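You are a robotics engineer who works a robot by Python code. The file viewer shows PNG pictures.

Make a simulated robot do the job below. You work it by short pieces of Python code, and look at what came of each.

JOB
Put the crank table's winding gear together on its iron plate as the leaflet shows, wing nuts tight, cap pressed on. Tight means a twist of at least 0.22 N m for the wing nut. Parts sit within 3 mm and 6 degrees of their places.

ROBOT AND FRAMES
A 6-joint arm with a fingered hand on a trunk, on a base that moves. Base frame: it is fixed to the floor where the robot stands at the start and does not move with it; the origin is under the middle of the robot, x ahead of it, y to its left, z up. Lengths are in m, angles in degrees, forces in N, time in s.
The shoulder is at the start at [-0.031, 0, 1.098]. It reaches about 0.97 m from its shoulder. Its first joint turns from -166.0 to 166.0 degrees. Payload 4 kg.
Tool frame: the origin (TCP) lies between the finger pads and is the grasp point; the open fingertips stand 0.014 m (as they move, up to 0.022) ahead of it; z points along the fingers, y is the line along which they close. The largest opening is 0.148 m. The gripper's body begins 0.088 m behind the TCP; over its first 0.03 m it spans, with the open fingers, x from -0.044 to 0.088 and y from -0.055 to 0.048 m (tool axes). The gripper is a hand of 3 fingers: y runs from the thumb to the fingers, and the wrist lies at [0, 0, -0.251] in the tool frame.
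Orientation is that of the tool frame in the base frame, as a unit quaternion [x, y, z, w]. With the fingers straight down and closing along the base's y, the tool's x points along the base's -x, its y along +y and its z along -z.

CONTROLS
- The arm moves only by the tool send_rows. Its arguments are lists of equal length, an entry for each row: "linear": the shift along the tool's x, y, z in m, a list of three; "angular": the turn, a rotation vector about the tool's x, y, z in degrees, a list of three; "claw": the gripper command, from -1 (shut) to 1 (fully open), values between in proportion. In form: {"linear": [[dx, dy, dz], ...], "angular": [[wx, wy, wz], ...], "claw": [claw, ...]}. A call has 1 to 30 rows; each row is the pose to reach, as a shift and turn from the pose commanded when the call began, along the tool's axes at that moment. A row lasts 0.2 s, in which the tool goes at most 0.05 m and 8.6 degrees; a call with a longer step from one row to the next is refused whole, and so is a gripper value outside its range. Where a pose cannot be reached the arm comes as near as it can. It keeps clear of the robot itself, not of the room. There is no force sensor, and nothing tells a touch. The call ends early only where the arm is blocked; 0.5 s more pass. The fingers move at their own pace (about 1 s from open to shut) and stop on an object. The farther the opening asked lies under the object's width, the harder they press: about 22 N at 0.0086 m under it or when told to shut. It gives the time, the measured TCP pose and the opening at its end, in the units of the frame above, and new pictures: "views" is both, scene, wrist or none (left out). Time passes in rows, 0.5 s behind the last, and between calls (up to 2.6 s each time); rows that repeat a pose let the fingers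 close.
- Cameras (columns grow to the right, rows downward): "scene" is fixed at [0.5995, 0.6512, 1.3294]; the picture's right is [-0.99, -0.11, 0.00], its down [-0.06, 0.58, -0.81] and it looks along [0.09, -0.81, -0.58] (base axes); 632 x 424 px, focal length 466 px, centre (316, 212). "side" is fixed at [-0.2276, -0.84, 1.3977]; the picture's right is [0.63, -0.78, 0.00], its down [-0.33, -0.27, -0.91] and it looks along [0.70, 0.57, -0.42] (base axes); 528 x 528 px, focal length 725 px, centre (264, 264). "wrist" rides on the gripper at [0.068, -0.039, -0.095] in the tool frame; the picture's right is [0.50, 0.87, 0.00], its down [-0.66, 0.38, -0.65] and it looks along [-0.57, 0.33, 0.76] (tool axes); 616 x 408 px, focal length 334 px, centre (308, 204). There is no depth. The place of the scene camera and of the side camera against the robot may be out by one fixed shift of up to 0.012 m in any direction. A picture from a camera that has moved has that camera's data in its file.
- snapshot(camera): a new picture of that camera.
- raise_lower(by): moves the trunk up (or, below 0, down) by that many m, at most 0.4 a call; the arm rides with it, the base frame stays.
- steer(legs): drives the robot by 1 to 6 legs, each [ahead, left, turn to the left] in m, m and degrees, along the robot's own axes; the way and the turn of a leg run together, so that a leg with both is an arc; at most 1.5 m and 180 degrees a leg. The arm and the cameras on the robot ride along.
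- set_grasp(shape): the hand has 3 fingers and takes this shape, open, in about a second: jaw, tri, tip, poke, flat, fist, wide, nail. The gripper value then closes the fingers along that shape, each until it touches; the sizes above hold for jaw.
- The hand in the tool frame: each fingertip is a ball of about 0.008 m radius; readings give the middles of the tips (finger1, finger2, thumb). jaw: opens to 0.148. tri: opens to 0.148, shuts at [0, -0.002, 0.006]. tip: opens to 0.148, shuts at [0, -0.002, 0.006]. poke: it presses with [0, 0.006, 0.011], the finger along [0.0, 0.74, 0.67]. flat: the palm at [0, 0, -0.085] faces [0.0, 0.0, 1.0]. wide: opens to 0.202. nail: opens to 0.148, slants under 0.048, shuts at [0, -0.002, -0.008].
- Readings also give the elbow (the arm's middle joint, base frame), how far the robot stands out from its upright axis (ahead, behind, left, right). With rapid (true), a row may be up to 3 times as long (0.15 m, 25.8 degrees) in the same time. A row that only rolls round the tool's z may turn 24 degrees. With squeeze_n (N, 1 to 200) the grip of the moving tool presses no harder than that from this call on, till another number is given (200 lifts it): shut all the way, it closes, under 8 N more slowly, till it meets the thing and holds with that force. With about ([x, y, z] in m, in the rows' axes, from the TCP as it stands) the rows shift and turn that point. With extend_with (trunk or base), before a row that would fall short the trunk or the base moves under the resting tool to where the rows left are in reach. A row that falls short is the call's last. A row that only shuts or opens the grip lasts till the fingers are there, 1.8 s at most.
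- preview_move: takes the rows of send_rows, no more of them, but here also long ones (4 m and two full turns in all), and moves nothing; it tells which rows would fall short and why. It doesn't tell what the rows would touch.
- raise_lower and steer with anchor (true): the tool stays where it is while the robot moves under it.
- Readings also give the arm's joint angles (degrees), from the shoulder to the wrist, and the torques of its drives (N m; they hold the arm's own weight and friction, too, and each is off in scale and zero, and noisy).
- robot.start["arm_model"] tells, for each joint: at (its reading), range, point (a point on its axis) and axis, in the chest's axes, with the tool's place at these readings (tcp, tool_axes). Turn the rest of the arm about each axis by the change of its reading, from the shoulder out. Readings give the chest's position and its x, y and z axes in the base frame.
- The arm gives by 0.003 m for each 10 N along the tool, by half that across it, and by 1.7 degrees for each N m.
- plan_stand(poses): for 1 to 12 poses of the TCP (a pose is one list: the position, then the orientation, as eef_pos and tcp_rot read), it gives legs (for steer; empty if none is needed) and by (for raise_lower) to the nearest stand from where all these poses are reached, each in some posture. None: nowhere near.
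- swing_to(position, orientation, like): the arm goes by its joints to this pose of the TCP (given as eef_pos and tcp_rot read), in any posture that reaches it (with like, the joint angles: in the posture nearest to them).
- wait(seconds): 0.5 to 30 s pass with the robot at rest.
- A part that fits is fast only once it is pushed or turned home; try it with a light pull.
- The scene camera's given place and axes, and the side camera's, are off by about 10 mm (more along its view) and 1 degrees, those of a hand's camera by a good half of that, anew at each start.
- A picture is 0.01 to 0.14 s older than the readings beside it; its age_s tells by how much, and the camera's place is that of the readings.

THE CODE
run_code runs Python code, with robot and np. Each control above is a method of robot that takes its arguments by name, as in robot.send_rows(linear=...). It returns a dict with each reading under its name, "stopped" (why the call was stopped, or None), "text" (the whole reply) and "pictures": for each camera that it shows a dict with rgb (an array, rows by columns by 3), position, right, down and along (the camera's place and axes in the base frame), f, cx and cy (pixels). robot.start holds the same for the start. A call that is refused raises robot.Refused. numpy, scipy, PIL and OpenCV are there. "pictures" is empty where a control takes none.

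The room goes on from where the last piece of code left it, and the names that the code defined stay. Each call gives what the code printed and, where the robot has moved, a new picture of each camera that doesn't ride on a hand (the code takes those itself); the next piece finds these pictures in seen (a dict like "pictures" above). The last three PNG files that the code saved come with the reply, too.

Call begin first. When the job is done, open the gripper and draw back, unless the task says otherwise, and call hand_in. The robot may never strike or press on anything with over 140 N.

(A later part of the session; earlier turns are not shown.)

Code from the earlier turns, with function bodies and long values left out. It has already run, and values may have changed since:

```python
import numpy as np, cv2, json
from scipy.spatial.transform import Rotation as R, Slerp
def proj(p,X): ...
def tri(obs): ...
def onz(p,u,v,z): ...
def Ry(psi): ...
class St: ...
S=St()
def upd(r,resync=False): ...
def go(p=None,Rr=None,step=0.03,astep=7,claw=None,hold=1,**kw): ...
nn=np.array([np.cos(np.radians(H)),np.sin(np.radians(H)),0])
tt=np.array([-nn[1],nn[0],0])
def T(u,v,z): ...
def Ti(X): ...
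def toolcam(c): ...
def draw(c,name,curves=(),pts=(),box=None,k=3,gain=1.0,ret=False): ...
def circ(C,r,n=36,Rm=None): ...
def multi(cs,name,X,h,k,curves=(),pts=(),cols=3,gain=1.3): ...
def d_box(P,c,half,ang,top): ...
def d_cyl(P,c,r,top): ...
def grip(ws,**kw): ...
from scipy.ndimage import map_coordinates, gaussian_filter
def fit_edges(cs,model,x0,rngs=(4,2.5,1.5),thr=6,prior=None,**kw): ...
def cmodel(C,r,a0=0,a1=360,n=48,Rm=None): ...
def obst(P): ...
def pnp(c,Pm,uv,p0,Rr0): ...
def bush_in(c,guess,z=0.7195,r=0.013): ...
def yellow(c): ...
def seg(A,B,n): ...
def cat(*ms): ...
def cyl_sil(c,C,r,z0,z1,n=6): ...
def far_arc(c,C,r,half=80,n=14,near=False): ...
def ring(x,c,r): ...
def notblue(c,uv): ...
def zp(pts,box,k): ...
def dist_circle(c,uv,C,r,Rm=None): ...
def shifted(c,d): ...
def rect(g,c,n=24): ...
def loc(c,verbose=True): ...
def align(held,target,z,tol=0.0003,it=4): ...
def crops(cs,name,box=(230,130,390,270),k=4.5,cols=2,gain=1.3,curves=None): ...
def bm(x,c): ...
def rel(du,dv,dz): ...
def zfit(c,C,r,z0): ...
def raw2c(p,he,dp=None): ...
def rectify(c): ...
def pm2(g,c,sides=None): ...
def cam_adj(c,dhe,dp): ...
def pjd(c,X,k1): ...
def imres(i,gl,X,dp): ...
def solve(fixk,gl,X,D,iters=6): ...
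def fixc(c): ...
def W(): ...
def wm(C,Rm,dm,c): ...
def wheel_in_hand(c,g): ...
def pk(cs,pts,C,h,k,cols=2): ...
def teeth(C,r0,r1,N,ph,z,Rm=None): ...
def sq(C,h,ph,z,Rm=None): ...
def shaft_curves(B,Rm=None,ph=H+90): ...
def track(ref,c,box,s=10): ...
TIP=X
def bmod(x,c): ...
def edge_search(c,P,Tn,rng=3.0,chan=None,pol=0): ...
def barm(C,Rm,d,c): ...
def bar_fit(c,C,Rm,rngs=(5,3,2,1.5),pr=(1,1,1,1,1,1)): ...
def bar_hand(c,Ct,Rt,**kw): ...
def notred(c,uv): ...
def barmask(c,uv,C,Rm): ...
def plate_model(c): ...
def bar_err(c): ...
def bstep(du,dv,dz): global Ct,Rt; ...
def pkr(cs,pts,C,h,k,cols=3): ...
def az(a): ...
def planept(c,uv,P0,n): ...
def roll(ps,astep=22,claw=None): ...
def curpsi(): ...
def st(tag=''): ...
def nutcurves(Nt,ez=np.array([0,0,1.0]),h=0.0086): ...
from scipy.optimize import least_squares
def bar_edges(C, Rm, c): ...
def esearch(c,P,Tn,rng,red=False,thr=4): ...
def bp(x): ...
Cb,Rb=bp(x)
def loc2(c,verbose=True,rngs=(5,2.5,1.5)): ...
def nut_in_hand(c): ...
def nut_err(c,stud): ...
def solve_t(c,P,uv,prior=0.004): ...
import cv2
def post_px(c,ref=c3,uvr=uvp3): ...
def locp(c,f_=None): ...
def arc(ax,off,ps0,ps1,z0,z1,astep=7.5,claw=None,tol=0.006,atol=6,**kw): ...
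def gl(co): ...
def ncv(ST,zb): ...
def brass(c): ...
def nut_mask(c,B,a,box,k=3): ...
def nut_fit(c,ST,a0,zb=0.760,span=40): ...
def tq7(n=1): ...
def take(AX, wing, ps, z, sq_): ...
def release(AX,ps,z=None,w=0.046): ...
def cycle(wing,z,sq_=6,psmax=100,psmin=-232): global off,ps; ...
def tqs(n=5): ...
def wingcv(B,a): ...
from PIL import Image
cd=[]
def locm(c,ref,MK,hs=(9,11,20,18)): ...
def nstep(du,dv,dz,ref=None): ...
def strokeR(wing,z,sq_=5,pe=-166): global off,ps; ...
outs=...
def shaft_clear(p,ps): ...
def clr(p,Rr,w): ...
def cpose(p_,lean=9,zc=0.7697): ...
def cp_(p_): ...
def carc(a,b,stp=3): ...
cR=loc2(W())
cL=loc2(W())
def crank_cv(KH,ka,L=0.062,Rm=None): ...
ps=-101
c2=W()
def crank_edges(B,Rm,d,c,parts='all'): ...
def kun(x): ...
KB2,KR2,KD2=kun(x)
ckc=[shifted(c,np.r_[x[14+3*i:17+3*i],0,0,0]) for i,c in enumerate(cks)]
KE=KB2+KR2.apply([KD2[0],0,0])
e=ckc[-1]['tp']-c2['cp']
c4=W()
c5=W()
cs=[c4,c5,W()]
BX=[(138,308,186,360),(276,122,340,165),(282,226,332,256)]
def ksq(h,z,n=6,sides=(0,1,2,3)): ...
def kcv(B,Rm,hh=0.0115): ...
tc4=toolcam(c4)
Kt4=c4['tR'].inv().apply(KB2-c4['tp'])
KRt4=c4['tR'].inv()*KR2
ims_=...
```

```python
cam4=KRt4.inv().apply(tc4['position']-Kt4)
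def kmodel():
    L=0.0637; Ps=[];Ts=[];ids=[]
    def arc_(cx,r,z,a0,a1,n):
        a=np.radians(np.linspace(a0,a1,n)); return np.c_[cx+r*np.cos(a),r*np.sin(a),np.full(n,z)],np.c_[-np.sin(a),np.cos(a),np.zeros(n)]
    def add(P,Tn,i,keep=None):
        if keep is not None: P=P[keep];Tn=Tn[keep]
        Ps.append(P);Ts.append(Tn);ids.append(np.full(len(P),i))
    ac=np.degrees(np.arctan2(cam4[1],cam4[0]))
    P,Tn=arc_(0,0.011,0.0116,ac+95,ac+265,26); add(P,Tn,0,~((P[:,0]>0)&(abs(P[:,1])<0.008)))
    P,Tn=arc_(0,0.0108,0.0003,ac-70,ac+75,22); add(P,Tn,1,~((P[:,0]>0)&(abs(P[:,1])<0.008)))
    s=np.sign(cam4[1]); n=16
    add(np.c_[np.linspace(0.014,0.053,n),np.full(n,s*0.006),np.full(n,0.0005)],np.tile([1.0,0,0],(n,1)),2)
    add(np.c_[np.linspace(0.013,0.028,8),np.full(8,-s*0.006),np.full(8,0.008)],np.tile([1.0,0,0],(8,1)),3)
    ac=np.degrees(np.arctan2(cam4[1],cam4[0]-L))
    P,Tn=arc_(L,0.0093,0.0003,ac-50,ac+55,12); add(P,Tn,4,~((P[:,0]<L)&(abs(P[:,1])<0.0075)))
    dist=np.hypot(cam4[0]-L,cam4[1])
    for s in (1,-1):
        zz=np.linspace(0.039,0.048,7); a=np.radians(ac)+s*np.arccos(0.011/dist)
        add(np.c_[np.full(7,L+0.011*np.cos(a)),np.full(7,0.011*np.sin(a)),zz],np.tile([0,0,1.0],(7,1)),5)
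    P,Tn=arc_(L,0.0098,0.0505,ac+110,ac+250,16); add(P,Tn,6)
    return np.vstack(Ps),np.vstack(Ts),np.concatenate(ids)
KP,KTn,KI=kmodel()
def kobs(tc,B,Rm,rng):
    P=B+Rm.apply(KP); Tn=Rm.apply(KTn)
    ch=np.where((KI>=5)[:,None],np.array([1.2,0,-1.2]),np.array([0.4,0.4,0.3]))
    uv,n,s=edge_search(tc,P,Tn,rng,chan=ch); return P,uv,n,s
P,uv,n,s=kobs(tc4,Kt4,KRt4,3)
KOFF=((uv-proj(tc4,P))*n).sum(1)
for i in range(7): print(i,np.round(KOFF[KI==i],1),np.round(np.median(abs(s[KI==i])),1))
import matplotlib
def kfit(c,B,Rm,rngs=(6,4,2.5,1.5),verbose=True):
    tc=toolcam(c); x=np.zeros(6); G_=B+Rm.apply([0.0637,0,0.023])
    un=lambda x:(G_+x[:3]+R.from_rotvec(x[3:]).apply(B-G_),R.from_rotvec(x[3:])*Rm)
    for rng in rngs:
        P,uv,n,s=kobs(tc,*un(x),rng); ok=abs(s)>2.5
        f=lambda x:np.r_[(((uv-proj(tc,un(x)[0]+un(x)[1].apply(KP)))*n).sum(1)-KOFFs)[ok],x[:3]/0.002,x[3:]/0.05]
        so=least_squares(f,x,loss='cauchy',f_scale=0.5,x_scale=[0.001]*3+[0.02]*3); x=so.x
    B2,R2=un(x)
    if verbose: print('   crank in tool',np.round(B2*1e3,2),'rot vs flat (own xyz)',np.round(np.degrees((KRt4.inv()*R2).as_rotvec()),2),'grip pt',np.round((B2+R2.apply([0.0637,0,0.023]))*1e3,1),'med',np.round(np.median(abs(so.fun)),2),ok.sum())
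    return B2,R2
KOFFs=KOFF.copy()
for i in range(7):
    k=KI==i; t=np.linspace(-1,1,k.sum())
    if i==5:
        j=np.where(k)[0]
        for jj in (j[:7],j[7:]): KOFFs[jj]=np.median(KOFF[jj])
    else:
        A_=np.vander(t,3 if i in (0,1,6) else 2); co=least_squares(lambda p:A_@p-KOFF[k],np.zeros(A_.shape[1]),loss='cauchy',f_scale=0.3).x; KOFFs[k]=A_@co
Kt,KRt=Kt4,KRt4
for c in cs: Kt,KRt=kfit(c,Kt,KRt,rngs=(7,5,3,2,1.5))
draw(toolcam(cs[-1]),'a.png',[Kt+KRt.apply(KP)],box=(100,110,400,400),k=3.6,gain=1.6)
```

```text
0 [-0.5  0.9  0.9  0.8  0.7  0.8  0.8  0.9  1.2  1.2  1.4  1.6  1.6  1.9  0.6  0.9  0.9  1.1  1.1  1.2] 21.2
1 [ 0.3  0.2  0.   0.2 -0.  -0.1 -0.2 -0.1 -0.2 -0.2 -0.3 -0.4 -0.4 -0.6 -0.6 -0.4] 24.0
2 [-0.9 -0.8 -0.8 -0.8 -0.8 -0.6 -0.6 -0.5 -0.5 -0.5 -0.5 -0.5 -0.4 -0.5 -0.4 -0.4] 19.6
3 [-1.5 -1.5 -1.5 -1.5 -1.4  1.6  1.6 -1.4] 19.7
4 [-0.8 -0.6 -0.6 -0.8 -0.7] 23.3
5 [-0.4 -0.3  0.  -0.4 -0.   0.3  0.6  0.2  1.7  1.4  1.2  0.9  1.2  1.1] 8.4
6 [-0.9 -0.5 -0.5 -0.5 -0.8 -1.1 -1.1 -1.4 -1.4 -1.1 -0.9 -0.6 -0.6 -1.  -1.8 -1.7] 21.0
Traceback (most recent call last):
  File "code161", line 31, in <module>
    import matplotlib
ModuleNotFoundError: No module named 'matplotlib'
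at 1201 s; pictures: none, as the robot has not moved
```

```python
def kobs(tc,B,Rm,rng):
    P=B+Rm.apply(KP); Tn=Rm.apply(KTn)
    ch=np.where((KI>=5)[:,None],np.array([1.2,0,-1.2]),np.array([0.4,0.4,0.3]))
    a=edge_search(tc,P,Tn,rng,chan=ch,pol=1); b=edge_search(tc,P,Tn,rng,chan=ch,pol=-1)
    # outward normal in the picture
    cen=np.where((KI<=1)[:,None],np.array([0,0,0.006]),np.where((KI<=3)[:,None],np.c_[KP[:,0],0*KI,0.004+0*KI],np.c_[0.0637+0*KI,0*KI,np.where(KI==6,0.045,np.maximum(KP[:,2],0.004))]))
    outw=np.sign(((proj(tc,P)-proj(tc,B+Rm.apply(cen)))*a[1]).sum(1))
    want=np.where(KI>=5,-outw,outw)>0
    return P,np.where(want[:,None],a[0],b[0]),a[1],np.where(want,a[2],b[2])
P,uv,n,s=kobs(tc4,Kt4,KRt4,3)
KOFF=((uv-proj(tc4,P))*n).sum(1)
for i in range(7): print(i,np.round(KOFF[KI==i],1),np.round(np.median(abs(s[KI==i])),1))
KOFFs=KOFF.copy()
for i in range(7):
    k=KI==i; t=np.linspace(-1,1,k.sum())
    if i==5:
        j=np.where(k)[0]
        for jj in (j[:7],j[7:]): KOFFs[jj]=np.median(KOFF[jj])
    else:
        A_=np.vander(t,3 if i in (0,1,6) else 2); KOFFs[k]=A_@least_squares(lambda p:A_@p-KOFF[k],np.zeros(A_.shape[1]),loss='cauchy',f_scale=0.3).x
def kfit(c,B,Rm,rngs=(6,4,2.5,1.5),verbose=True):
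    tc=toolcam(c); x=np.zeros(6); G_=B+Rm.apply([0.0637,0,0.023])
    un=lambda x:(G_+x[:3]+R.from_rotvec(x[3:]).apply(B-G_),R.from_rotvec(x[3:])*Rm)
    for rng in rngs:
        P,uv,n,s=kobs(tc,*un(x),rng+1); ok=abs(s)>2.5
        f=lambda x:np.r_[(((uv-proj(tc,un(x)[0]+un(x)[1].apply(KP)))*n).sum(1)-KOFFs)[ok],x[:3]/0.002,x[3:]/0.05]
        so=least_squares(f,x,loss='cauchy',f_scale=0.5,x_scale=[0.001]*3+[0.02]*3); x=so.x
    B2,R2=un(x)
    if verbose: print('   crank in tool',np.round(B2*1e3,2),'rot vs flat (own xyz)',np.round(np.degrees((KRt4.inv()*R2).as_rotvec()),2),'grip pt',np.round((B2+R2.apply([0.0637,0,0.023]))*1e3,1),'med',np.round(np.median(abs(so.fun)),2),ok.sum())
    return B2,R2
Kt,KRt=Kt4,KRt4
for c in cs: Kt,KRt=kfit(c,Kt,KRt,rngs=(7,5,3,2,1.5))
draw(toolcam(cs[-1]),'a.png',[Kt+KRt.apply(KP)],box=(100,110,400,400),k=3.6,gain=1.6)
```

```text
0 [-0.5 -1.1 -1.1  2.6  2.7  2.6  2.7 -1.3  3.  -0.6 -0.5 -0.2 -0.1  0.1  0.6  0.9  0.9  1.1  1.1  1.2] 9.2
1 [ 0.3  0.2  0.   0.2 -0.  -0.1 -0.2 -0.1 -0.2 -0.2 -0.3 -0.4 -0.4 -0.6 -0.6 -0.4] 24.0
2 [-0.9 -0.8 -0.8 -0.8 -0.8 -0.6 -0.6 -0.5 -0.5 -0.5 -0.5 -0.5 -0.4 -0.5 -0.4 -0.4] 19.6
3 [-1.5 -1.5 -1.5 -1.5 -1.4  1.6  1.6 -1.4] 19.7
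4 [-0.8 -0.6 -0.6 -0.8 -0.7] 23.3
5 [-0.4 -0.3  0.  -0.4 -0.   0.3  0.6  0.2  1.7  1.4  1.2  0.9  1.2  1.1] 8.4
6 [-0.9 -0.5 -0.5 -0.5 -0.8 -1.1 -1.1 -1.4 -1.4 -1.1 -0.9 -0.6 -0.6 -1.  -1.8 -1.7] 21.0
   crank in tool [60.79 17.52 27.26] rot vs flat (own xyz) [ 0.06 -0.05 -0.02] grip pt [-0.8  0.8  4.4] med 0.07 90
   crank in tool [61.74 17.16 26.76] rot vs flat (own xyz) [ 0.56  0.06 -2.19] grip pt [ 0.9 -2.   4.1] med 0.12 85
   crank in tool [61.38 17.56 27.44] rot vs flat (own xyz) [ 0.78 -0.72 -2.74] grip pt [ 1.  -2.2  3.9] med 0.19 88
   crank in tool [61.48 17.1  27.56] rot vs flat (own xyz) [ 0.94 -0.79 -2.34] grip pt [ 1.  -2.3  3.9] med 0.15 88
   crank in tool [61.49 17.06 27.5 ] rot vs flat (own xyz) [ 0.82 -0.6  -2.26] grip pt [ 0.9 -2.2  4.1] med 0.17 89
   crank in tool [61.5  16.87 27.5 ] rot vs flat (own xyz) [ 1.02 -0.89 -2.34] grip pt [ 1.1 -2.6  3.8] med 0.16 87
at 1201 s; pictures: a.png
```

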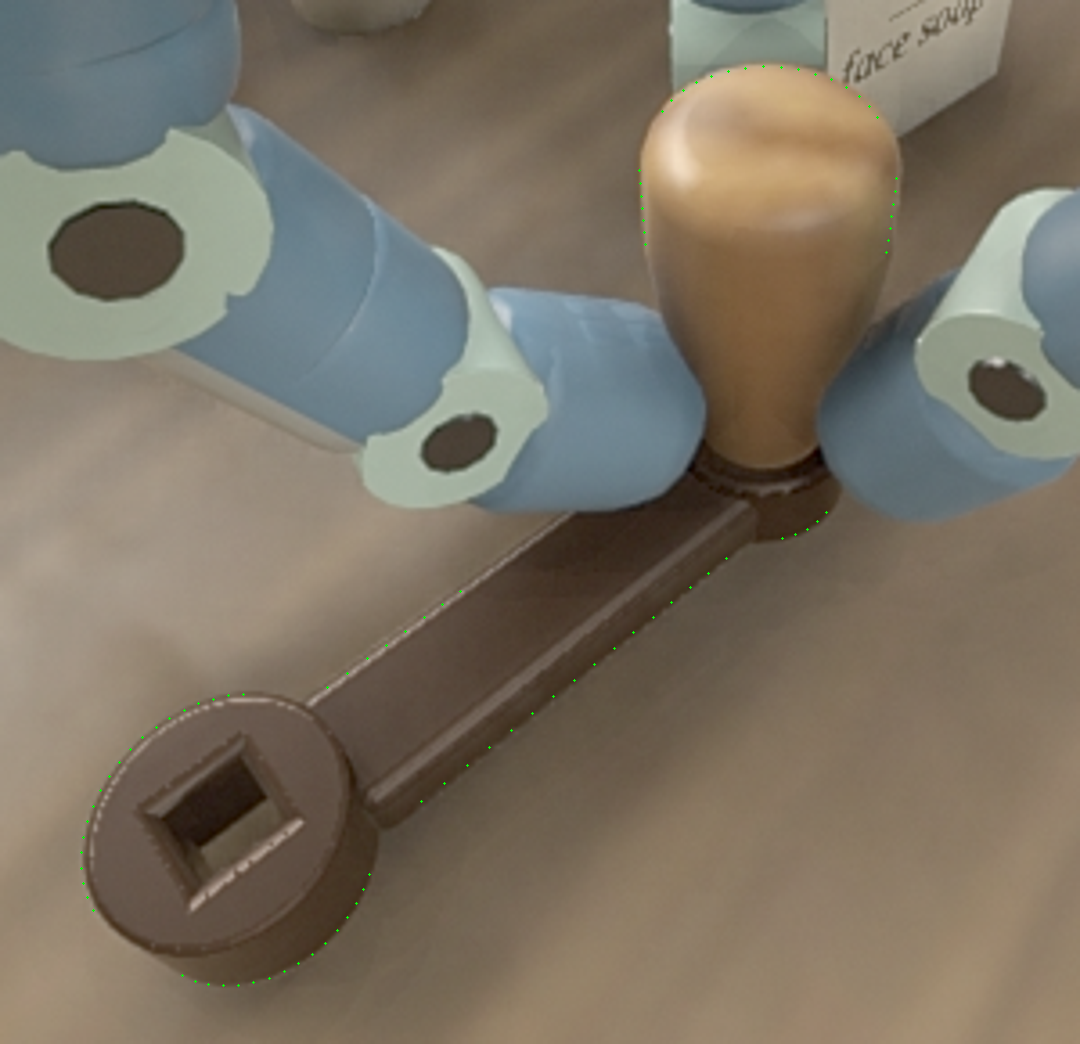

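```python
cq=[loc2(c,verbose=False) for c in (outs[-1],outs[-2])]+[cR,cL,cd[1]]
def sqcv(TIP,ph,h=0.0035,zt=0.7898,zb=0.7785):
    q=[np.r_[(TIP+h*(a*az(ph)+b*az(ph+90)))[:2],0] for a,b in ((1,1),(1,-1),(-1,-1),(-1,1),(1,1))]
    top=np.vstack([np.linspace(q[i],q[i+1],8) for i in range(4)])
    vert=np.vstack([np.linspace(q[i]+[0,0,zb],q[i]+[0,0,zt],8) for i in range(4)])
    return [np.vstack([top+[0,0,zt],vert]),circ(TIP,0.0016),circ(np.r_[TIP[:2],zb-0.0005],0.005)]
multi(cq,'a.png',TIP-[0,0,0.009],50,5,curves=sqcv(TIP,0),cols=3,gain=1.2)
```

```text
at 1201 s; pictures: a.png
```

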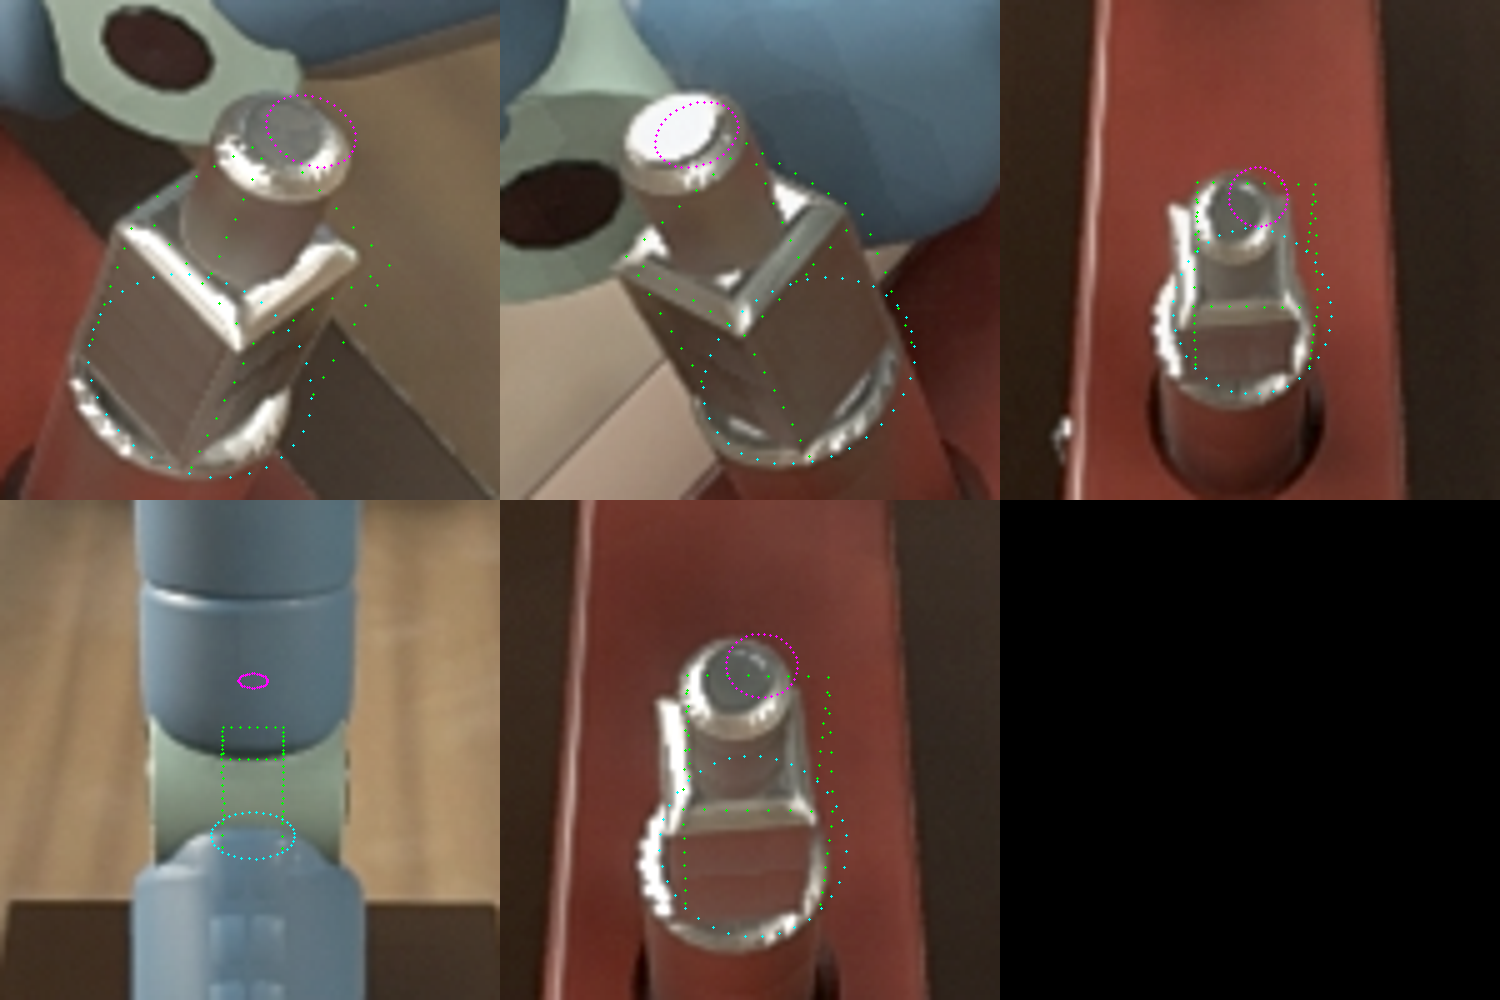

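```python
Cq=TIP-[0,0,0.009]
def trq(pts):
    ob=pkr(cq,pts,Cq,50,5); X=tri([(c,uv[0],uv[1]) for c,uv in ob]); return X
X=trq([(283,128),(672,127),(1233,211),(733,680)]); TIP2=X[0]; print(Ti(TIP2),X[1])
A_=trq([(122,230),(742,332),(1182,328),(671,833)]); B_=trq([(240,348),(846,214),(1298,319),(814,822)])
print(Ti(A_[0]),A_[1],Ti(B_[0]),B_[1]); d=Ti(B_[0])-Ti(A_[0]); print(np.degrees(np.arctan2(d[1],d[0])),np.hypot(d[0],d[1]))
def kpose(Bw,a):
    Rw=R.from_matrix(np.c_[az(a),az(a+90),[0,0,1]]); Rr=Rw*KRt.inv(); return Bw-Rr.apply(Kt),Rr
KA=184.5
pp,Rr=kpose(np.r_[TIP2[:2],0.812],KA); print(Ti(pp),np.degrees((Ry(-180.5).inv()*Rr).as_rotvec()))
go(np.r_[S.p[:2],0.80],S.R,step=0.012)
go(np.r_[S.p[:2],0.85],S.R,step=0.02)
go(T(0.60,0.10,0.85),-140,step=0.02)
c=W(); Kt,KRt=kfit(c,Kt,KRt); cs=[c]
pp,Rr=kpose(T(0.618,0.095,0.8225),KA)
go(pp,Rr,step=0.02); c=W(); Kt,KRt=kfit(c,Kt,KRt); cs.append(c); st()
crops([toolcam(c) for c in cs],'a.png',box=(100,110,400,400),k=2.4,cols=2,gain=1.5,curves=lambda c:[Kt+KRt.apply(KP)])
```

```text
[0.6193 0.2163 0.7972] [array([1.6, 4.4]), array([-0.5, -0.1]), array([ 0.6, -1.8]), array([ 0.3, -1.8])]
[0.6212 0.2162 0.7829] [array([ 9.1, 24.8]), array([-1.7, -9.3]), array([ 3.9, -8.7]), array([ 4.4, -5.7])] [0.6165 0.2161 0.7838] [array([  3.3, -10.9]), array([-8.6, 21.6]), array([-3.8, -8. ]), array([-5.8, -5.1])]
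-179.17305360304388 0.004695612056893871
[0.5556 0.2085 0.8387] [ 0.9476  0.9192 -6.9268]
   crank in tool [61.35 17.29 27.39] rot vs flat (own xyz) [ 2.11 -1.47 -2.95] grip pt [ 1.5 -3.2  3.1] med 0.18 81
   crank in tool [61.63 16.21 28.52] rot vs flat (own xyz) [ 2.47 -3.04 -2.03] grip pt [ 2.2 -3.3  2.5] med 0.19 86
 cmd [0.5542 0.0864 0.8484] eef [0.5542 0.0848 0.8486] op 0.0236 r [13.2 13.6 17.3] z [3.4 4.6 3.9] tq [0.15, -11.81, 2.08, -1.74, -0.07, -0.25, 0.19]
at 1207 s; pictures: scene, side, a.png
```

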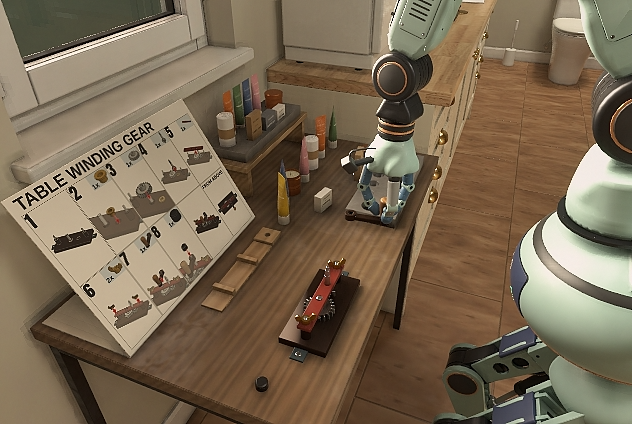

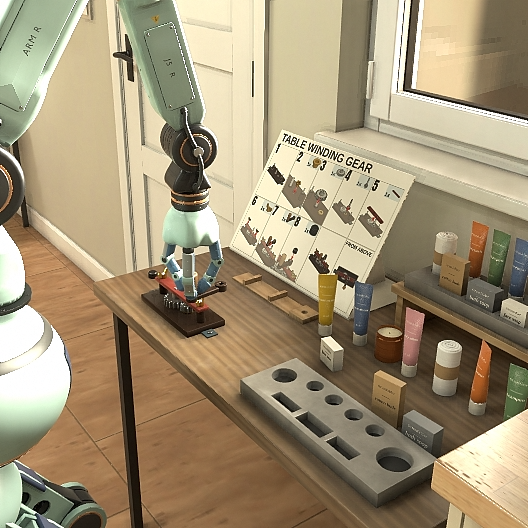

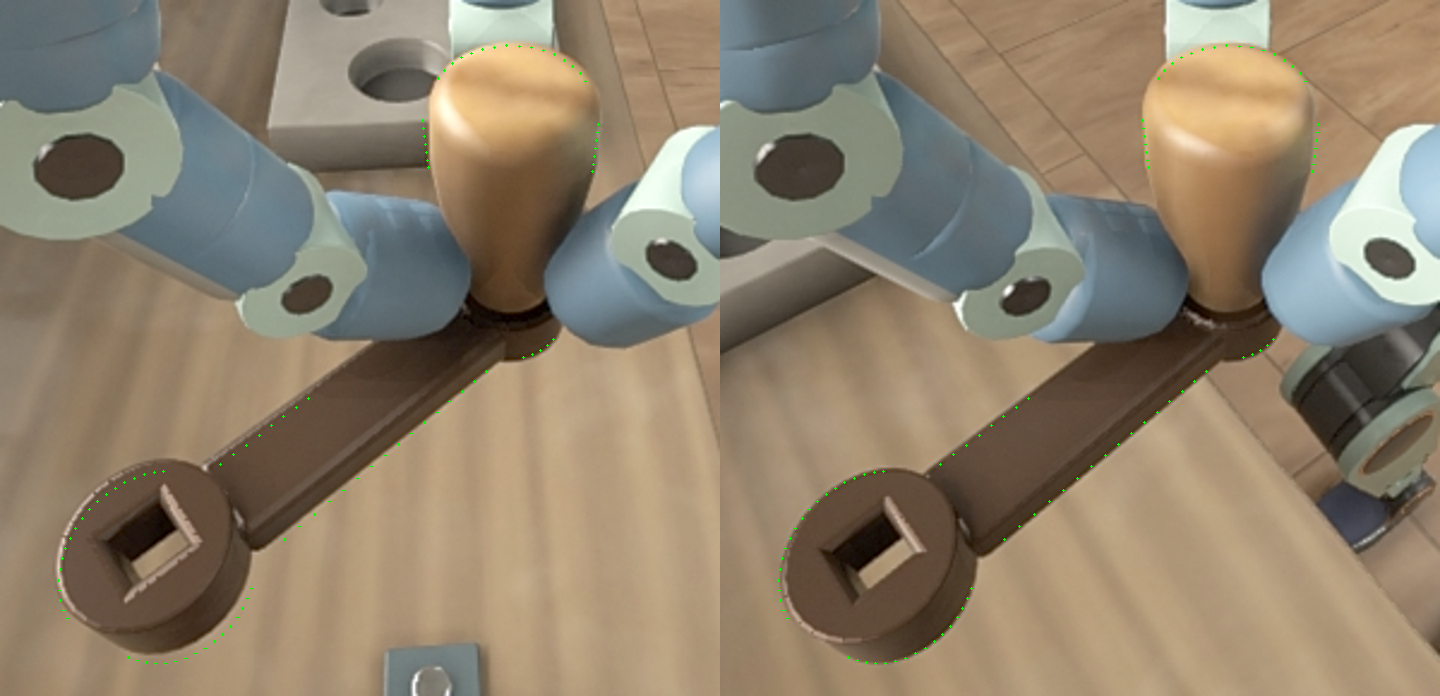

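```python
upd(robot.wait(seconds=2)); c=W(); Kt,KRt=kfit(c,Kt,KRt)
pp,Rr=kpose(T(0.618,0.11,0.815),KA); go(pp,Rr,step=0.01); c=W(); Kt,KRt=kfit(c,Kt,KRt); cref=c
pp,Rr=kpose(np.r_[TIP2[:2],0.815],KA); go(pp,Rr,step=0.012); c=W(); K2,KR2_=kfit(c,Kt,KRt); st()
cl_=loc2(c)
Bw=cl_['tp']+cl_['tR'].apply(Kt); Rw=cl_['tR']*KRt
print(np.round((Ti(Bw)-Ti(TIP2))*1e3,1), np.round(np.degrees((R.from_matrix(np.c_[az(KA),az(KA+90),[0,0,1]]).inv()*Rw).as_rotvec()),1))
draw(cl_,'a.png',[Bw+Rw.apply(KP),circ(TIP2,0.0016),bar_edges(Cb,Rb,cl_)[0],plate_model(cl_)[0]],box=(0,100,400,408),k=3.6,gain=1.5)
```

```text
crank in tool [61.34 17.13 28.19] rot vs flat (own xyz) [ 2.91 -3.13 -3.04] grip pt [ 2.4 -3.6  2.1] med 0.19 86
   crank in tool [61.33 17.18 28.34] rot vs flat (own xyz) [ 2.82 -3.2  -3.05] grip pt [ 2.4 -3.5  2.2] med 0.15 86
   crank in tool [61.04 16.19 29.29] rot vs flat (own xyz) [ 1.57 -2.85 -1.78] grip pt [ 1.4 -2.7  3.4] med 0.35 93
 cmd [0.5548 0.2071 0.8399] eef [0.5552 0.2047 0.8391] op 0.0236 r [13.2 13.6 17.3] z [3.4 4.6 3.9] tq [-1.07, -13.94, 1.89, -1.58, -0.07, -0.16, 0.16]
 loc2 d [-0.07 -0.13 -0.71] [ 0.01  0.01 -0.  ] med 0.18 23 29 true-cmd [ 0.51 -1.29 -0.34]
[ 0.2 -0.8 16.9] [ 0.  -0.5  0.5]
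at 1213 s; pictures: scene, side, a.png
```

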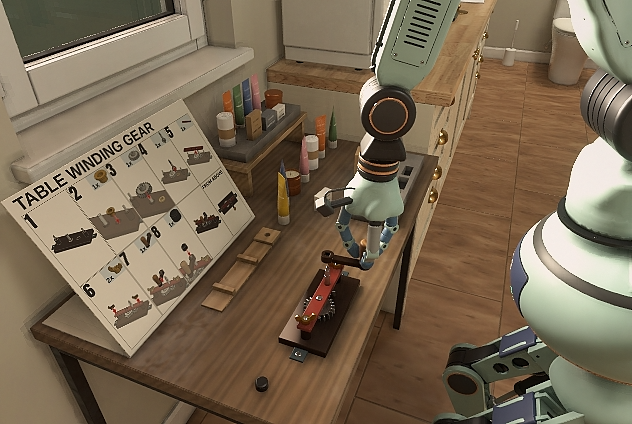

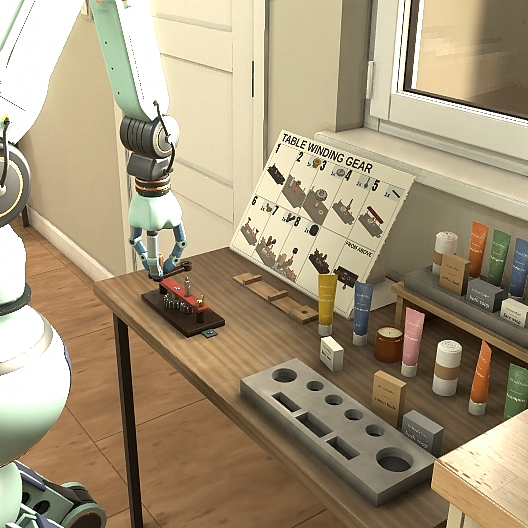

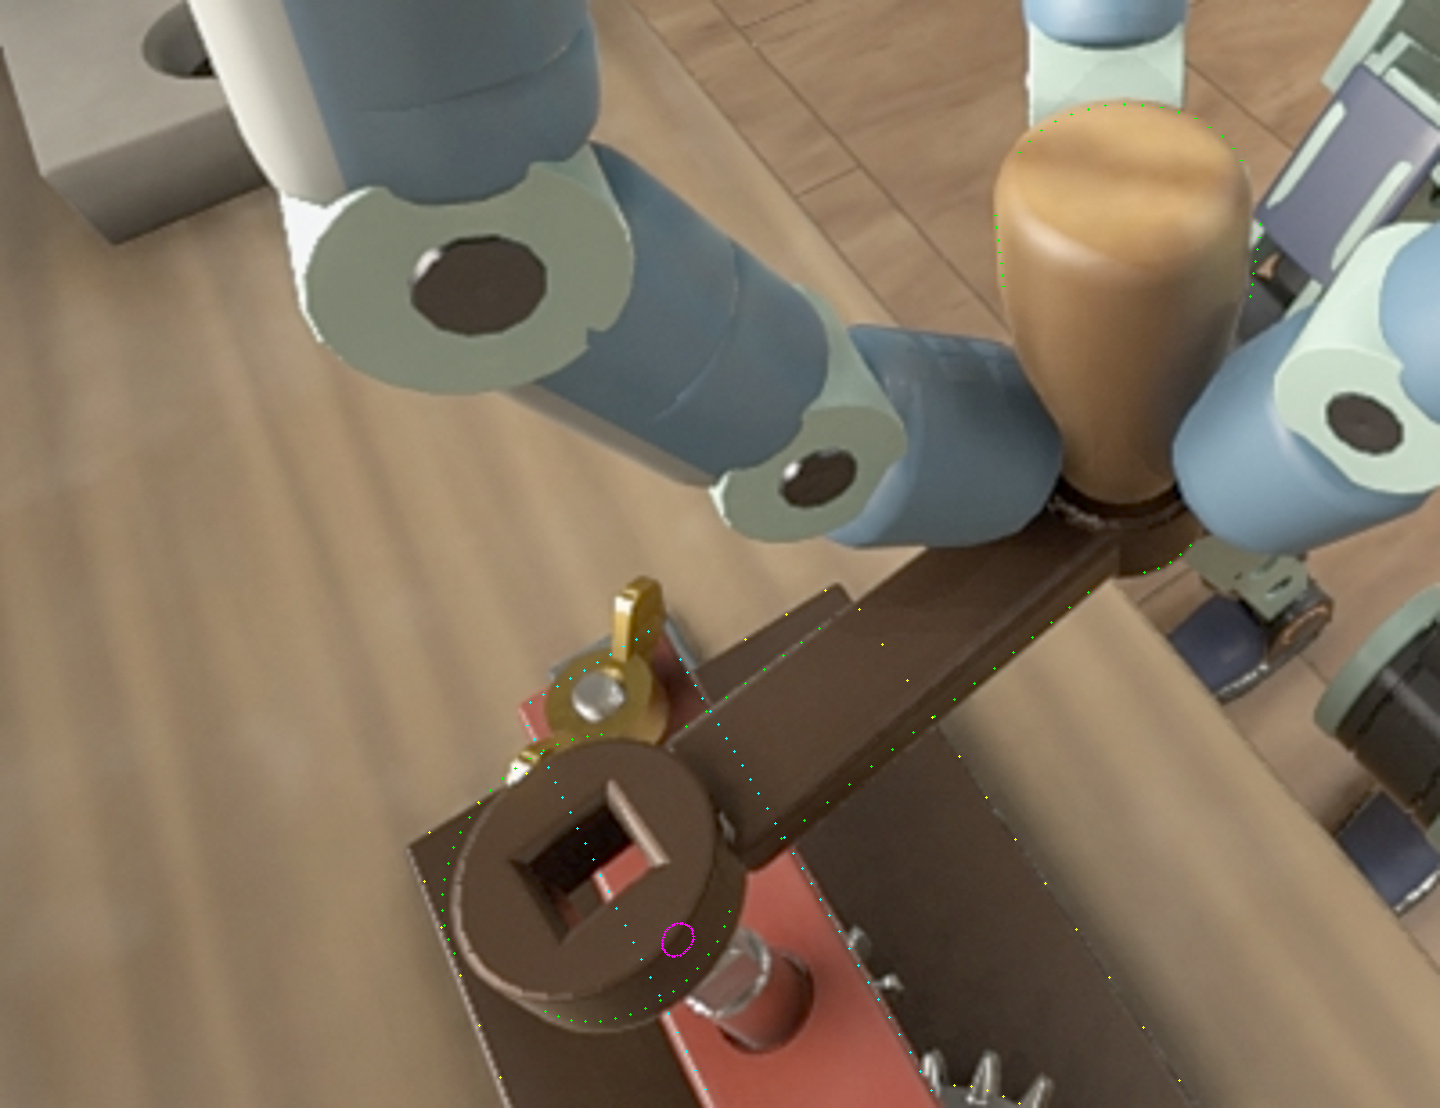

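```python
upd(robot.wait(seconds=1)); c=W(); kfit(c,Kt,KRt); cs=[c]
pH=S.p.copy()
for du,dv,dz in ((-0.004,-0.016,-0.005),(0.0,-0.022,-0.015)):
    go(pH+nn*du+tt*dv+[0,0,dz],S.R,step=0.006,hold=3); c=W(); kfit(c,Kt,KRt); cs.append(loc2(c))
for c in cs: print(track(cref,c,(140,316,190,364)),track(cref,c,(284,132,338,175)))
crops(cs[1:],'a.png',box=(120,288,280,408),k=4.6,cols=2,gain=1.5,curves=lambda c:sqcv(TIP2,4.5)+[c['tp']+c['tR'].apply(Kt+KRt.apply(KP))])
```

```text
crank in tool [61.31 16.14 28.78] rot vs flat (own xyz) [ 0.95 -2.12 -1.88] grip pt [ 1.3 -2.7  3.7] med 0.33 95
   crank in tool [61.49 16.32 28.6 ] rot vs flat (own xyz) [ 2.   -3.11 -2.45] grip pt [ 2.2 -3.4  2.5] med 0.27 91
 loc2 d [-0.6   0.55 -0.35] [ 0. -0. -0.] med 0.15 13 19 true-cmd [ 0.22 -0.76  0.78]
   crank in tool [61.29 16.59 28.5 ] rot vs flat (own xyz) [ 2.38 -3.32 -2.87] grip pt [ 2.3 -3.7  2.2] med 0.29 90
 loc2 d [0.77 1.13 0.77] [ 0.  0. -0.] med 0.12 11 19 true-cmd [0.71 0.38 0.75]
(array([1.1, 2.6]), 0.86) (array([-1.1, -1. ]), 0.97)
(array([1.2, 2.6]), 0.79) (array([-0.8, -0.9]), 0.97)
(array([1. , 2.1]), 0.7) (array([-0.4, -0.8]), 0.97)
at 1216 s; pictures: scene, side, a.png
```

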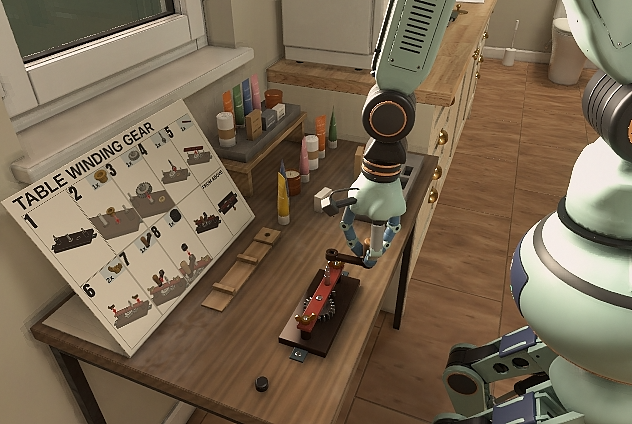

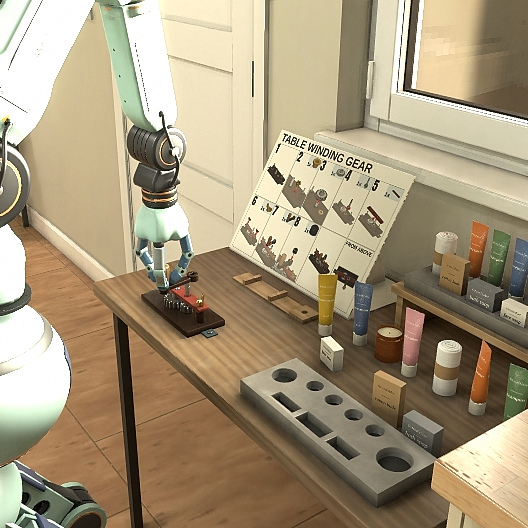

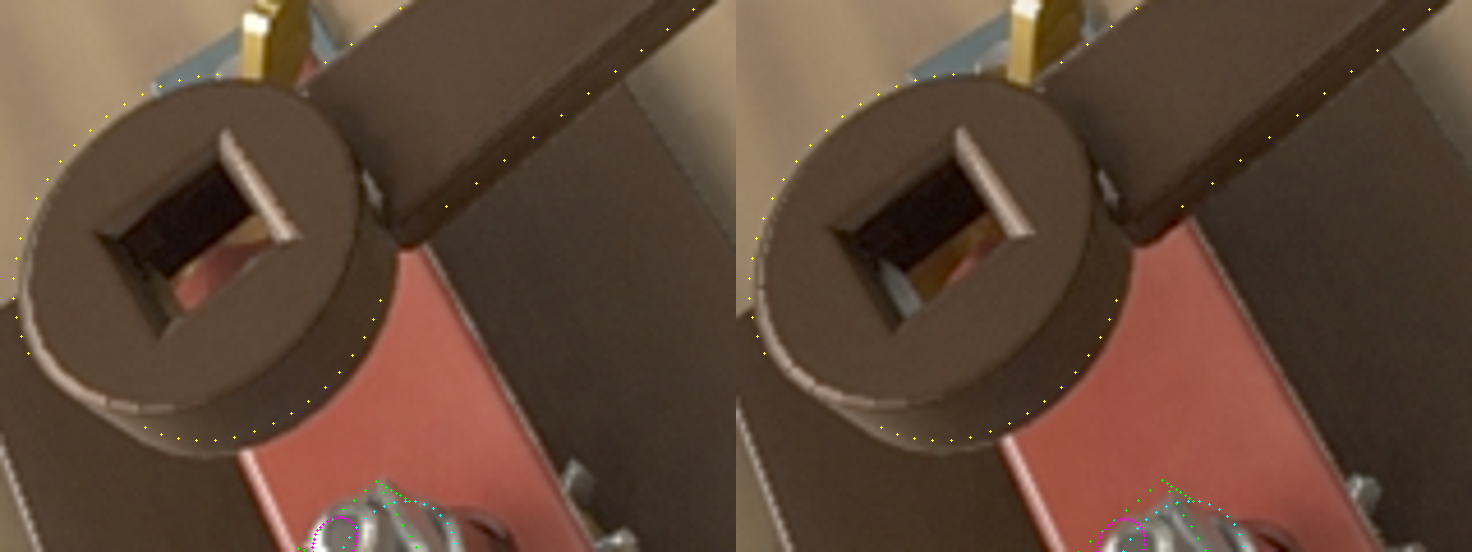

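```python
Kref=(Kt.copy(),KRt)
KM=np.array([[0,0,0.0122],[0.0637,0,0.052]])
def hub_track(c):
    g0=cv2.cvtColor(cref['rgb'],cv2.COLOR_RGB2GRAY).astype(np.float32); g1=cv2.cvtColor(c['rgb'],cv2.COLOR_RGB2GRAY).astype(np.float32)
    tc=toolcam(cref); a=np.radians(np.arange(0,360,10))
    outer=proj(tc,Kref[0]+Kref[1].apply(np.c_[0.0106*np.cos(a),0.0106*np.sin(a),0*a+0.012]))
    inner=proj(tc,Kref[0]+Kref[1].apply([[s*0.0037,t*0.0037,0.011] for s,t in ((1,1),(1,-1),(-1,-1),(-1,1))]))
    M=np.zeros(g0.shape,np.uint8); cv2.fillConvexPoly(M,np.round(outer).astype(np.int32),1); cv2.fillConvexPoly(M,np.round(inner).astype(np.int32),0)
    ys,xs=np.nonzero(M); v0=g0[ys,xs]; v0=(v0-v0.mean())/v0.std()
    def sc_(d):
        v=map_coordinates(g1,[ys+d[1],xs+d[0]],order=1,mode='nearest'); return -float(((v-v.mean())/v.std()*v0).mean())
    d0=min(((dx,dy) for dx in range(-9,10) for dy in range(-9,10)),key=sc_)
    from scipy.optimize import minimize
    s=minimize(sc_,np.array(d0,float),method='Nelder-Mead',options=dict(initial_simplex=np.array(d0)+np.array([[0,0],[0.5,0],[0,0.5]]),xatol=0.02)); return s.x,-s.fun
def ktrack(c):
    d0,q0=hub_track(c); d1,q1=track(cref,c,(284,132,338,175)); tc=toolcam(cref)
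    B,Rm=Kref; G_=B+Rm.apply([0.0637,0,0.023]); uv=proj(tc,B+Rm.apply(KM))+np.array([d0,d1])
    un=lambda x:(G_+x[:3]+R.from_rotvec(x[3:]).apply(B-G_),R.from_rotvec(x[3:])*Rm)
    x=least_squares(lambda x:np.r_[(proj(tc,un(x)[0]+un(x)[1].apply(KM))-uv).ravel()/0.2,x[:3]/0.0005,x[3:]/0.015],np.zeros(6),x_scale=0.001).x
    B2,R2=un(x); print('   hub px',np.round(d0,1),round(q0,2),'handle px',d1,'in tool',np.round(B2*1e3,1),'rot',np.round(np.degrees((Rm.inv()*R2).as_rotvec()),1))
    return B2,R2
def kerr(c):
    global Kt,KRt
    Kt,KRt=ktrack(c); cl_=loc2(c)
    Bw=cl_['tp']+cl_['tR'].apply(Kt); Rw=cl_['tR']*KRt; e=Bw-TIP2
    print('   hub bottom - tip',np.round((Ti(Bw)-Ti(TIP2))*1e3,1),'rot',np.round(np.degrees((R.from_matrix(np.c_[az(KA),az(KA+90),[0,0,1]]).inv()*Rw).as_rotvec()),1),S.last['joint torques'])
    return cl_,e
for c in cs: Kt,KRt=ktrack(c)
go(S.p+[0,0,0.008],S.R,step=0.005)
pp,Rr=kpose(np.r_[TIP2[:2],0.807],KA); corr=-nn*0.0005+tt*0.0005
go(pp+corr,Rr,step=0.006); c,e=kerr(W()); cs=[c]
go(S.p-e+[0,0,0.002],S.R,step=0.003); c,e=kerr(W()); cs.append(c)
kc=lambda c:sqcv(TIP2,4.5)[1:]+[circ(np.r_[TIP2[:2],0.7572],0.005),c['tp']+c['tR'].apply(Kt+KRt.apply(ksq(0.0051,0.0122)[0]))]
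crops(cs,'a.png',box=(120,288,280,408),k=4.6,cols=2,gain=1.5,curves=kc)
```

```text
hub px [0.9 2.7] 0.93 handle px [-1.1 -1. ] in tool [61.8 16.1 28.2] rot [-0.6  0.   0.8]
   hub px [0.8 2.5] 0.93 handle px [-0.8 -0.9] in tool [61.8 16.2 28.1] rot [-0.5  0.1  0.8]
   hub px [0.6 1.6] 0.92 handle px [-0.4 -0.8] in tool [61.6 16.5 28.1] rot [-0.4  0.1  0.6]
   hub px [1.2 2.8] 0.93 handle px [-0.5 -0.9] in tool [61.8 16.  28.1] rot [-0.5  0.1  0.9]
 loc2 d [-0.65  1.13 -0.4 ] [0.01 0.   0.  ] med 0.14 22 27 true-cmd [ 0.37 -0.84  0.87]
   hub bottom - tip [-0.4  0.6 10.4] rot [ 0.1 -0.3  0.9] [-0.32, -12.74, 1.76, -1.97, -0.11, -0.31, 0.16]
   hub px [1.2 2.7] 0.93 handle px [-0.5 -0.8] in tool [61.8 16.  28.2] rot [-0.5  0.1  0.9]
 loc2 d [ 1.26 -0.76  0.33] [0.01 0.01 0.02] med 0.22 23 31 true-cmd [ 1.05 -0.44 -0.59]
   hub bottom - tip [0.6 0.5 0.5] rot [ 0.1 -0.3  0.9] [-0.81, -13.68, 0.92, -0.75, -0.12, -0.31, 0.14]
at 1219 s; pictures: scene, side, a.png
```

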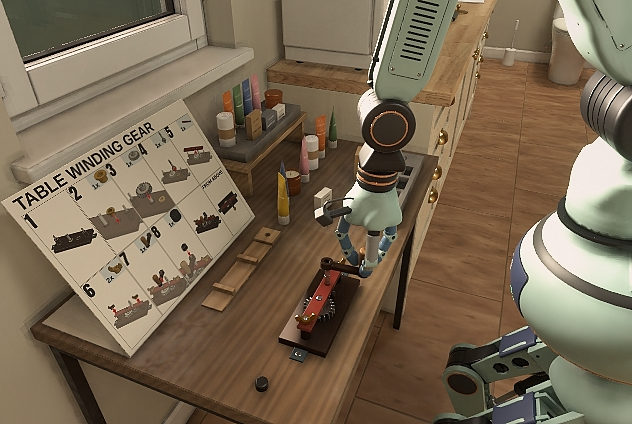

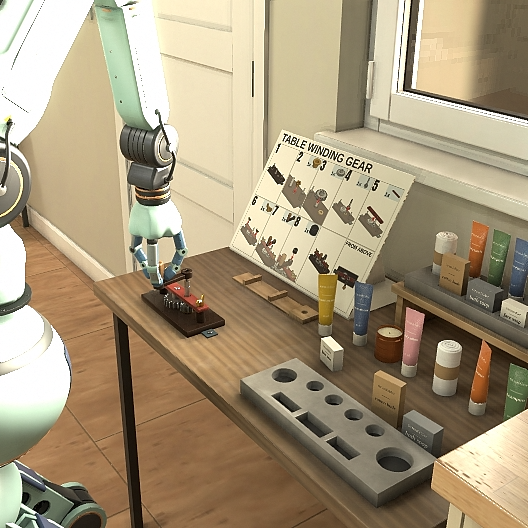

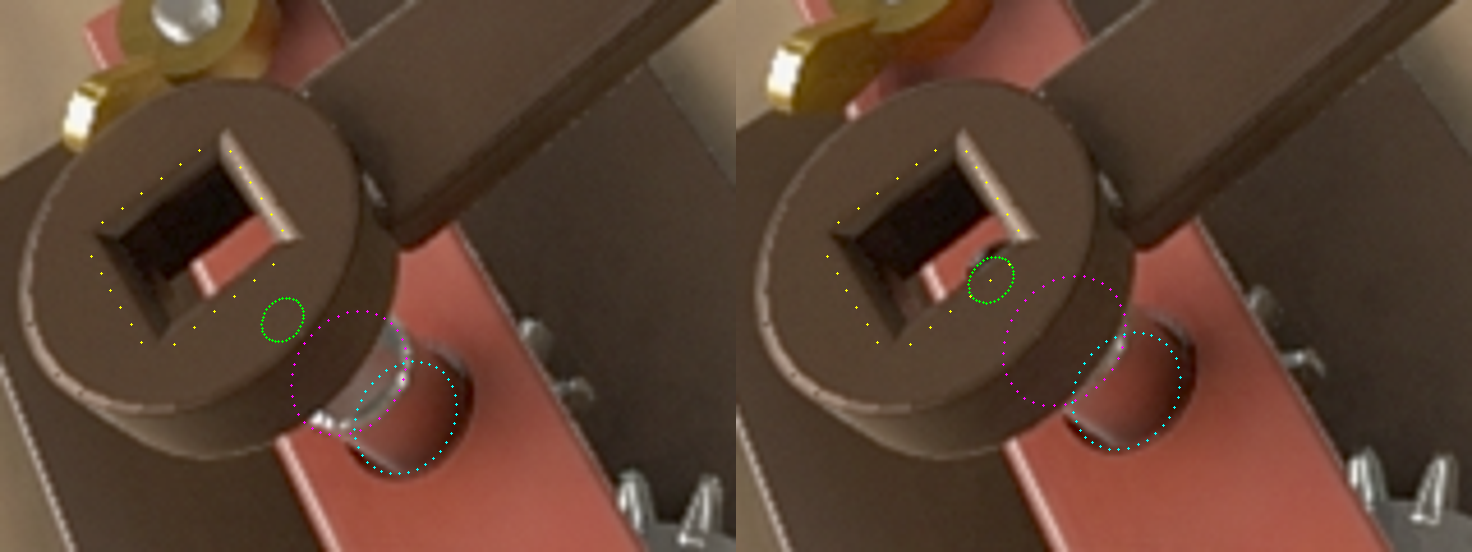

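```python
cs=[]
def kstep(du,dv,dz):
    go(S.p+nn*du*1e-3+tt*dv*1e-3+np.array([0,0,dz*1e-3]),S.R,step=0.002,hold=1); c,e=kerr(W()); cs.append(c); return e
kstep(0,-0.3,-3.5); kstep(0,0,-3)
crops(cs,'a.png',box=(120,288,240,408),k=6,cols=2,gain=1.5,curves=kc)
```

```text
hub px [1.2 2.8] 0.93 handle px [-0.4 -0.7] in tool [61.8 16.  28.2] rot [-0.4  0.1  0.9]
 loc2 d [-0.53  0.06 -0.01] [0.01 0.01 0.02] med 0.2 23 30 true-cmd [ 0.89 -1.12 -0.13]
   hub bottom - tip [ 0.5 -0.6 -2.6] rot [ 0.1 -0.4  0.8] [-0.76, -13.53, 1.54, -1.24, -0.15, -0.12, 0.03]
   hub px [1.5 3.3] 0.93 handle px [-0.3 -0.4] in tool [61.9 15.9 28.2] rot [-0.4  0.   1. ]
 loc2 d [ 1.19  0.58 -0.27] [0.01 0.01 0.01] med 0.2 23 29 true-cmd [ 0.63 -1.65 -0.07]
   hub bottom - tip [ 0.3 -0.7 -5.4] rot [-0.  -0.3  1.1] [-0.87, -13.04, 1.04, -1.33, -0.18, -0.33, 0.23]
at 1221 s; pictures: scene, side, a.png
```

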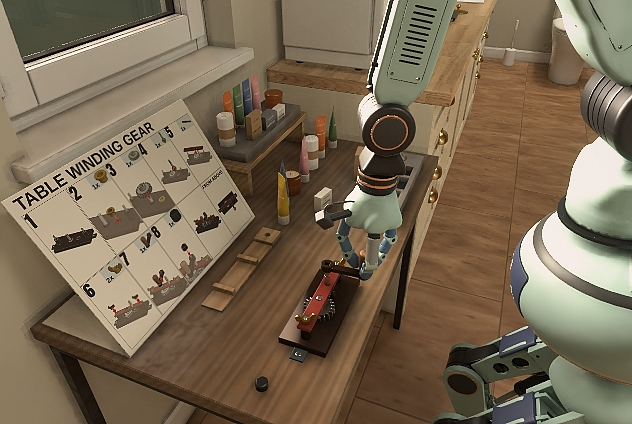

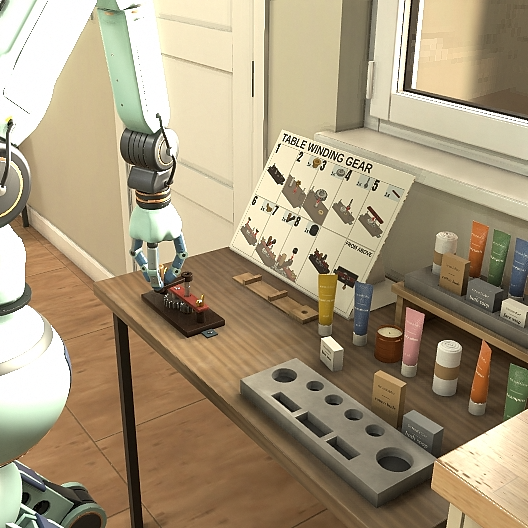

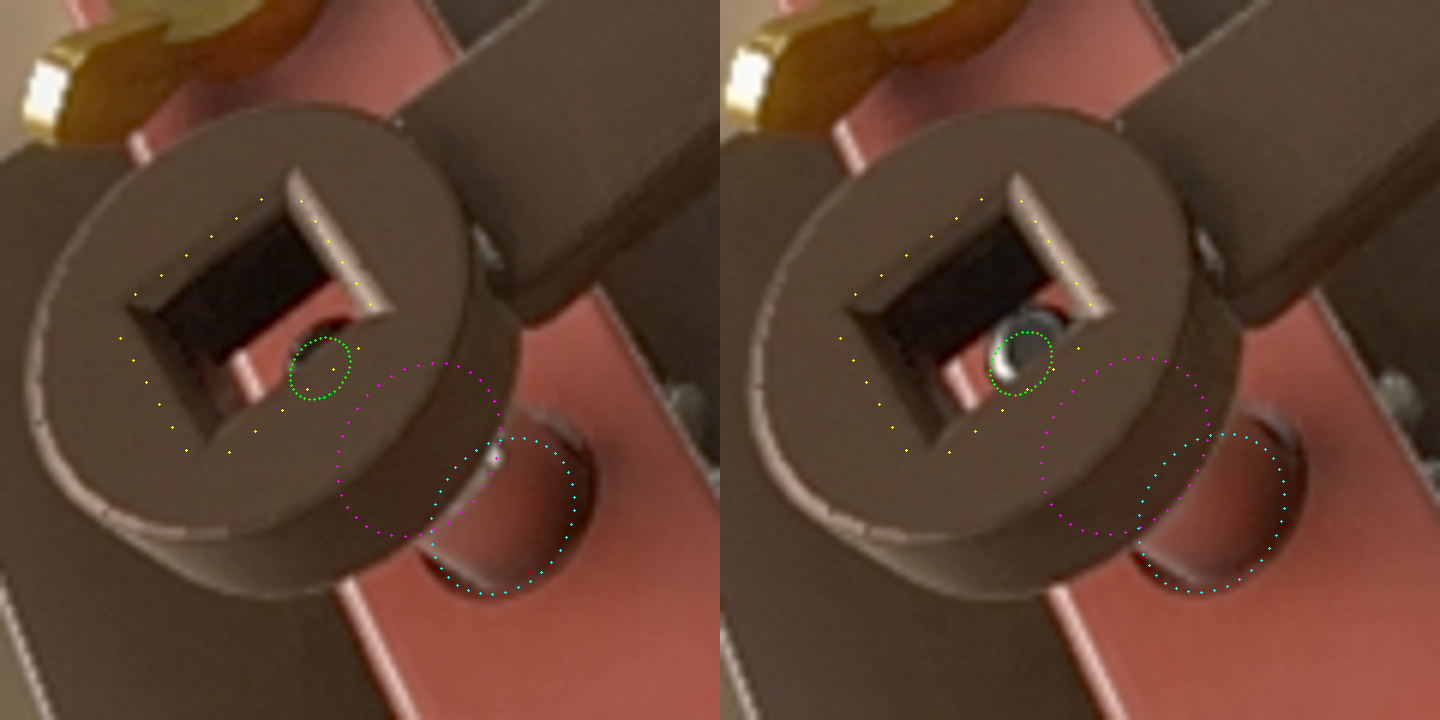

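```python
c=cs[-1]; bx=(120,288,240,408)
zt=(c['tp']+c['tR'].apply(Kt))[2]+0.0122
cor=np.array([onz(c,*zp([(x-720,y)],bx,6)[0],zt) for x,y in ((846,308),(1018,174),(1113,311),(930,447))])
pin=onz(c,*zp([(1032-720,352)],bx,6)[0],0.7972)
print(np.round((Ti(cor.mean(0))-Ti(pin))*1e3,2), [round(float(np.linalg.norm(cor[i]-cor[i-1])*1e3),1) for i in range(4)])
for i in range(4):
    d=Ti(cor[i])-Ti(cor[i-1]); print(round(np.degrees(np.arctan2(d[1],d[0]))%90,1),end=' ')
e=cor.mean(0)-pin
print()
cs=[]
kstep(-(e@nn)*1e3,-(e@tt)*1e3,-2); kstep(0,0,-2); kstep(0,0,-2)
crops(cs,'a.png',box=(120,288,240,408),k=4.1,cols=3,gain=1.5)
```

```text
[ 0.27 -0.84  6.71] [9.0, 9.9, 9.7, 10.0]
6.0 6.9 6.4 3.2 
   hub px [1.6 3.4] 0.9 handle px [-0.3 -0.4] in tool [61.9 15.8 28.2] rot [-0.4  0.   1. ]
 loc2 d [-0.54  0.05 -0.01] [0.01 0.01 0.03] med 0.23 22 32 true-cmd [ 0.43 -1.29 -0.62]
   hub bottom - tip [-0.2  0.4 -8.1] rot [ 0.1 -0.3  1. ] [-1.08, -13.96, 1.27, -0.39, -0.23, -0.32, 0.21]
   hub px [0.3 2.4] 0.88 handle px [-0.2 -0.9] in tool [61.9 16.2 27.8] rot [-0.4  0.3  0.8]
 loc2 d [-0.64 -1.3  -0.82] [0.   0.01 0.1 ] med 0.25 22 33 true-cmd [ 0.5  -1.27  0.04]
   hub bottom - tip [-0.   0.1 -9.1] rot [ 0.1 -0.1  0.9] [-0.22, -14.36, 1.71, -0.89, -0.25, -0.25, 0.1]
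   hub px [-0.6  2.7] 0.81 handle px [ 0.  -2.9] in tool [62.3 15.8 26.8] rot [-0.7  0.9  1.1]
 loc2 d [-0.77  0.17 -0.39] [0.01 0.01 0.03] med 0.2 21 30 true-cmd [ 0.69 -2.46  0.23]
   hub bottom - tip [ 0.4 -0.6 -9.7] rot [-0.3  0.6  1.2] [-0.3, -13.31, 2.05, -1.11, -0.08, -0.45, 0.16]
at 1223 s; pictures: scene, side, a.png
```

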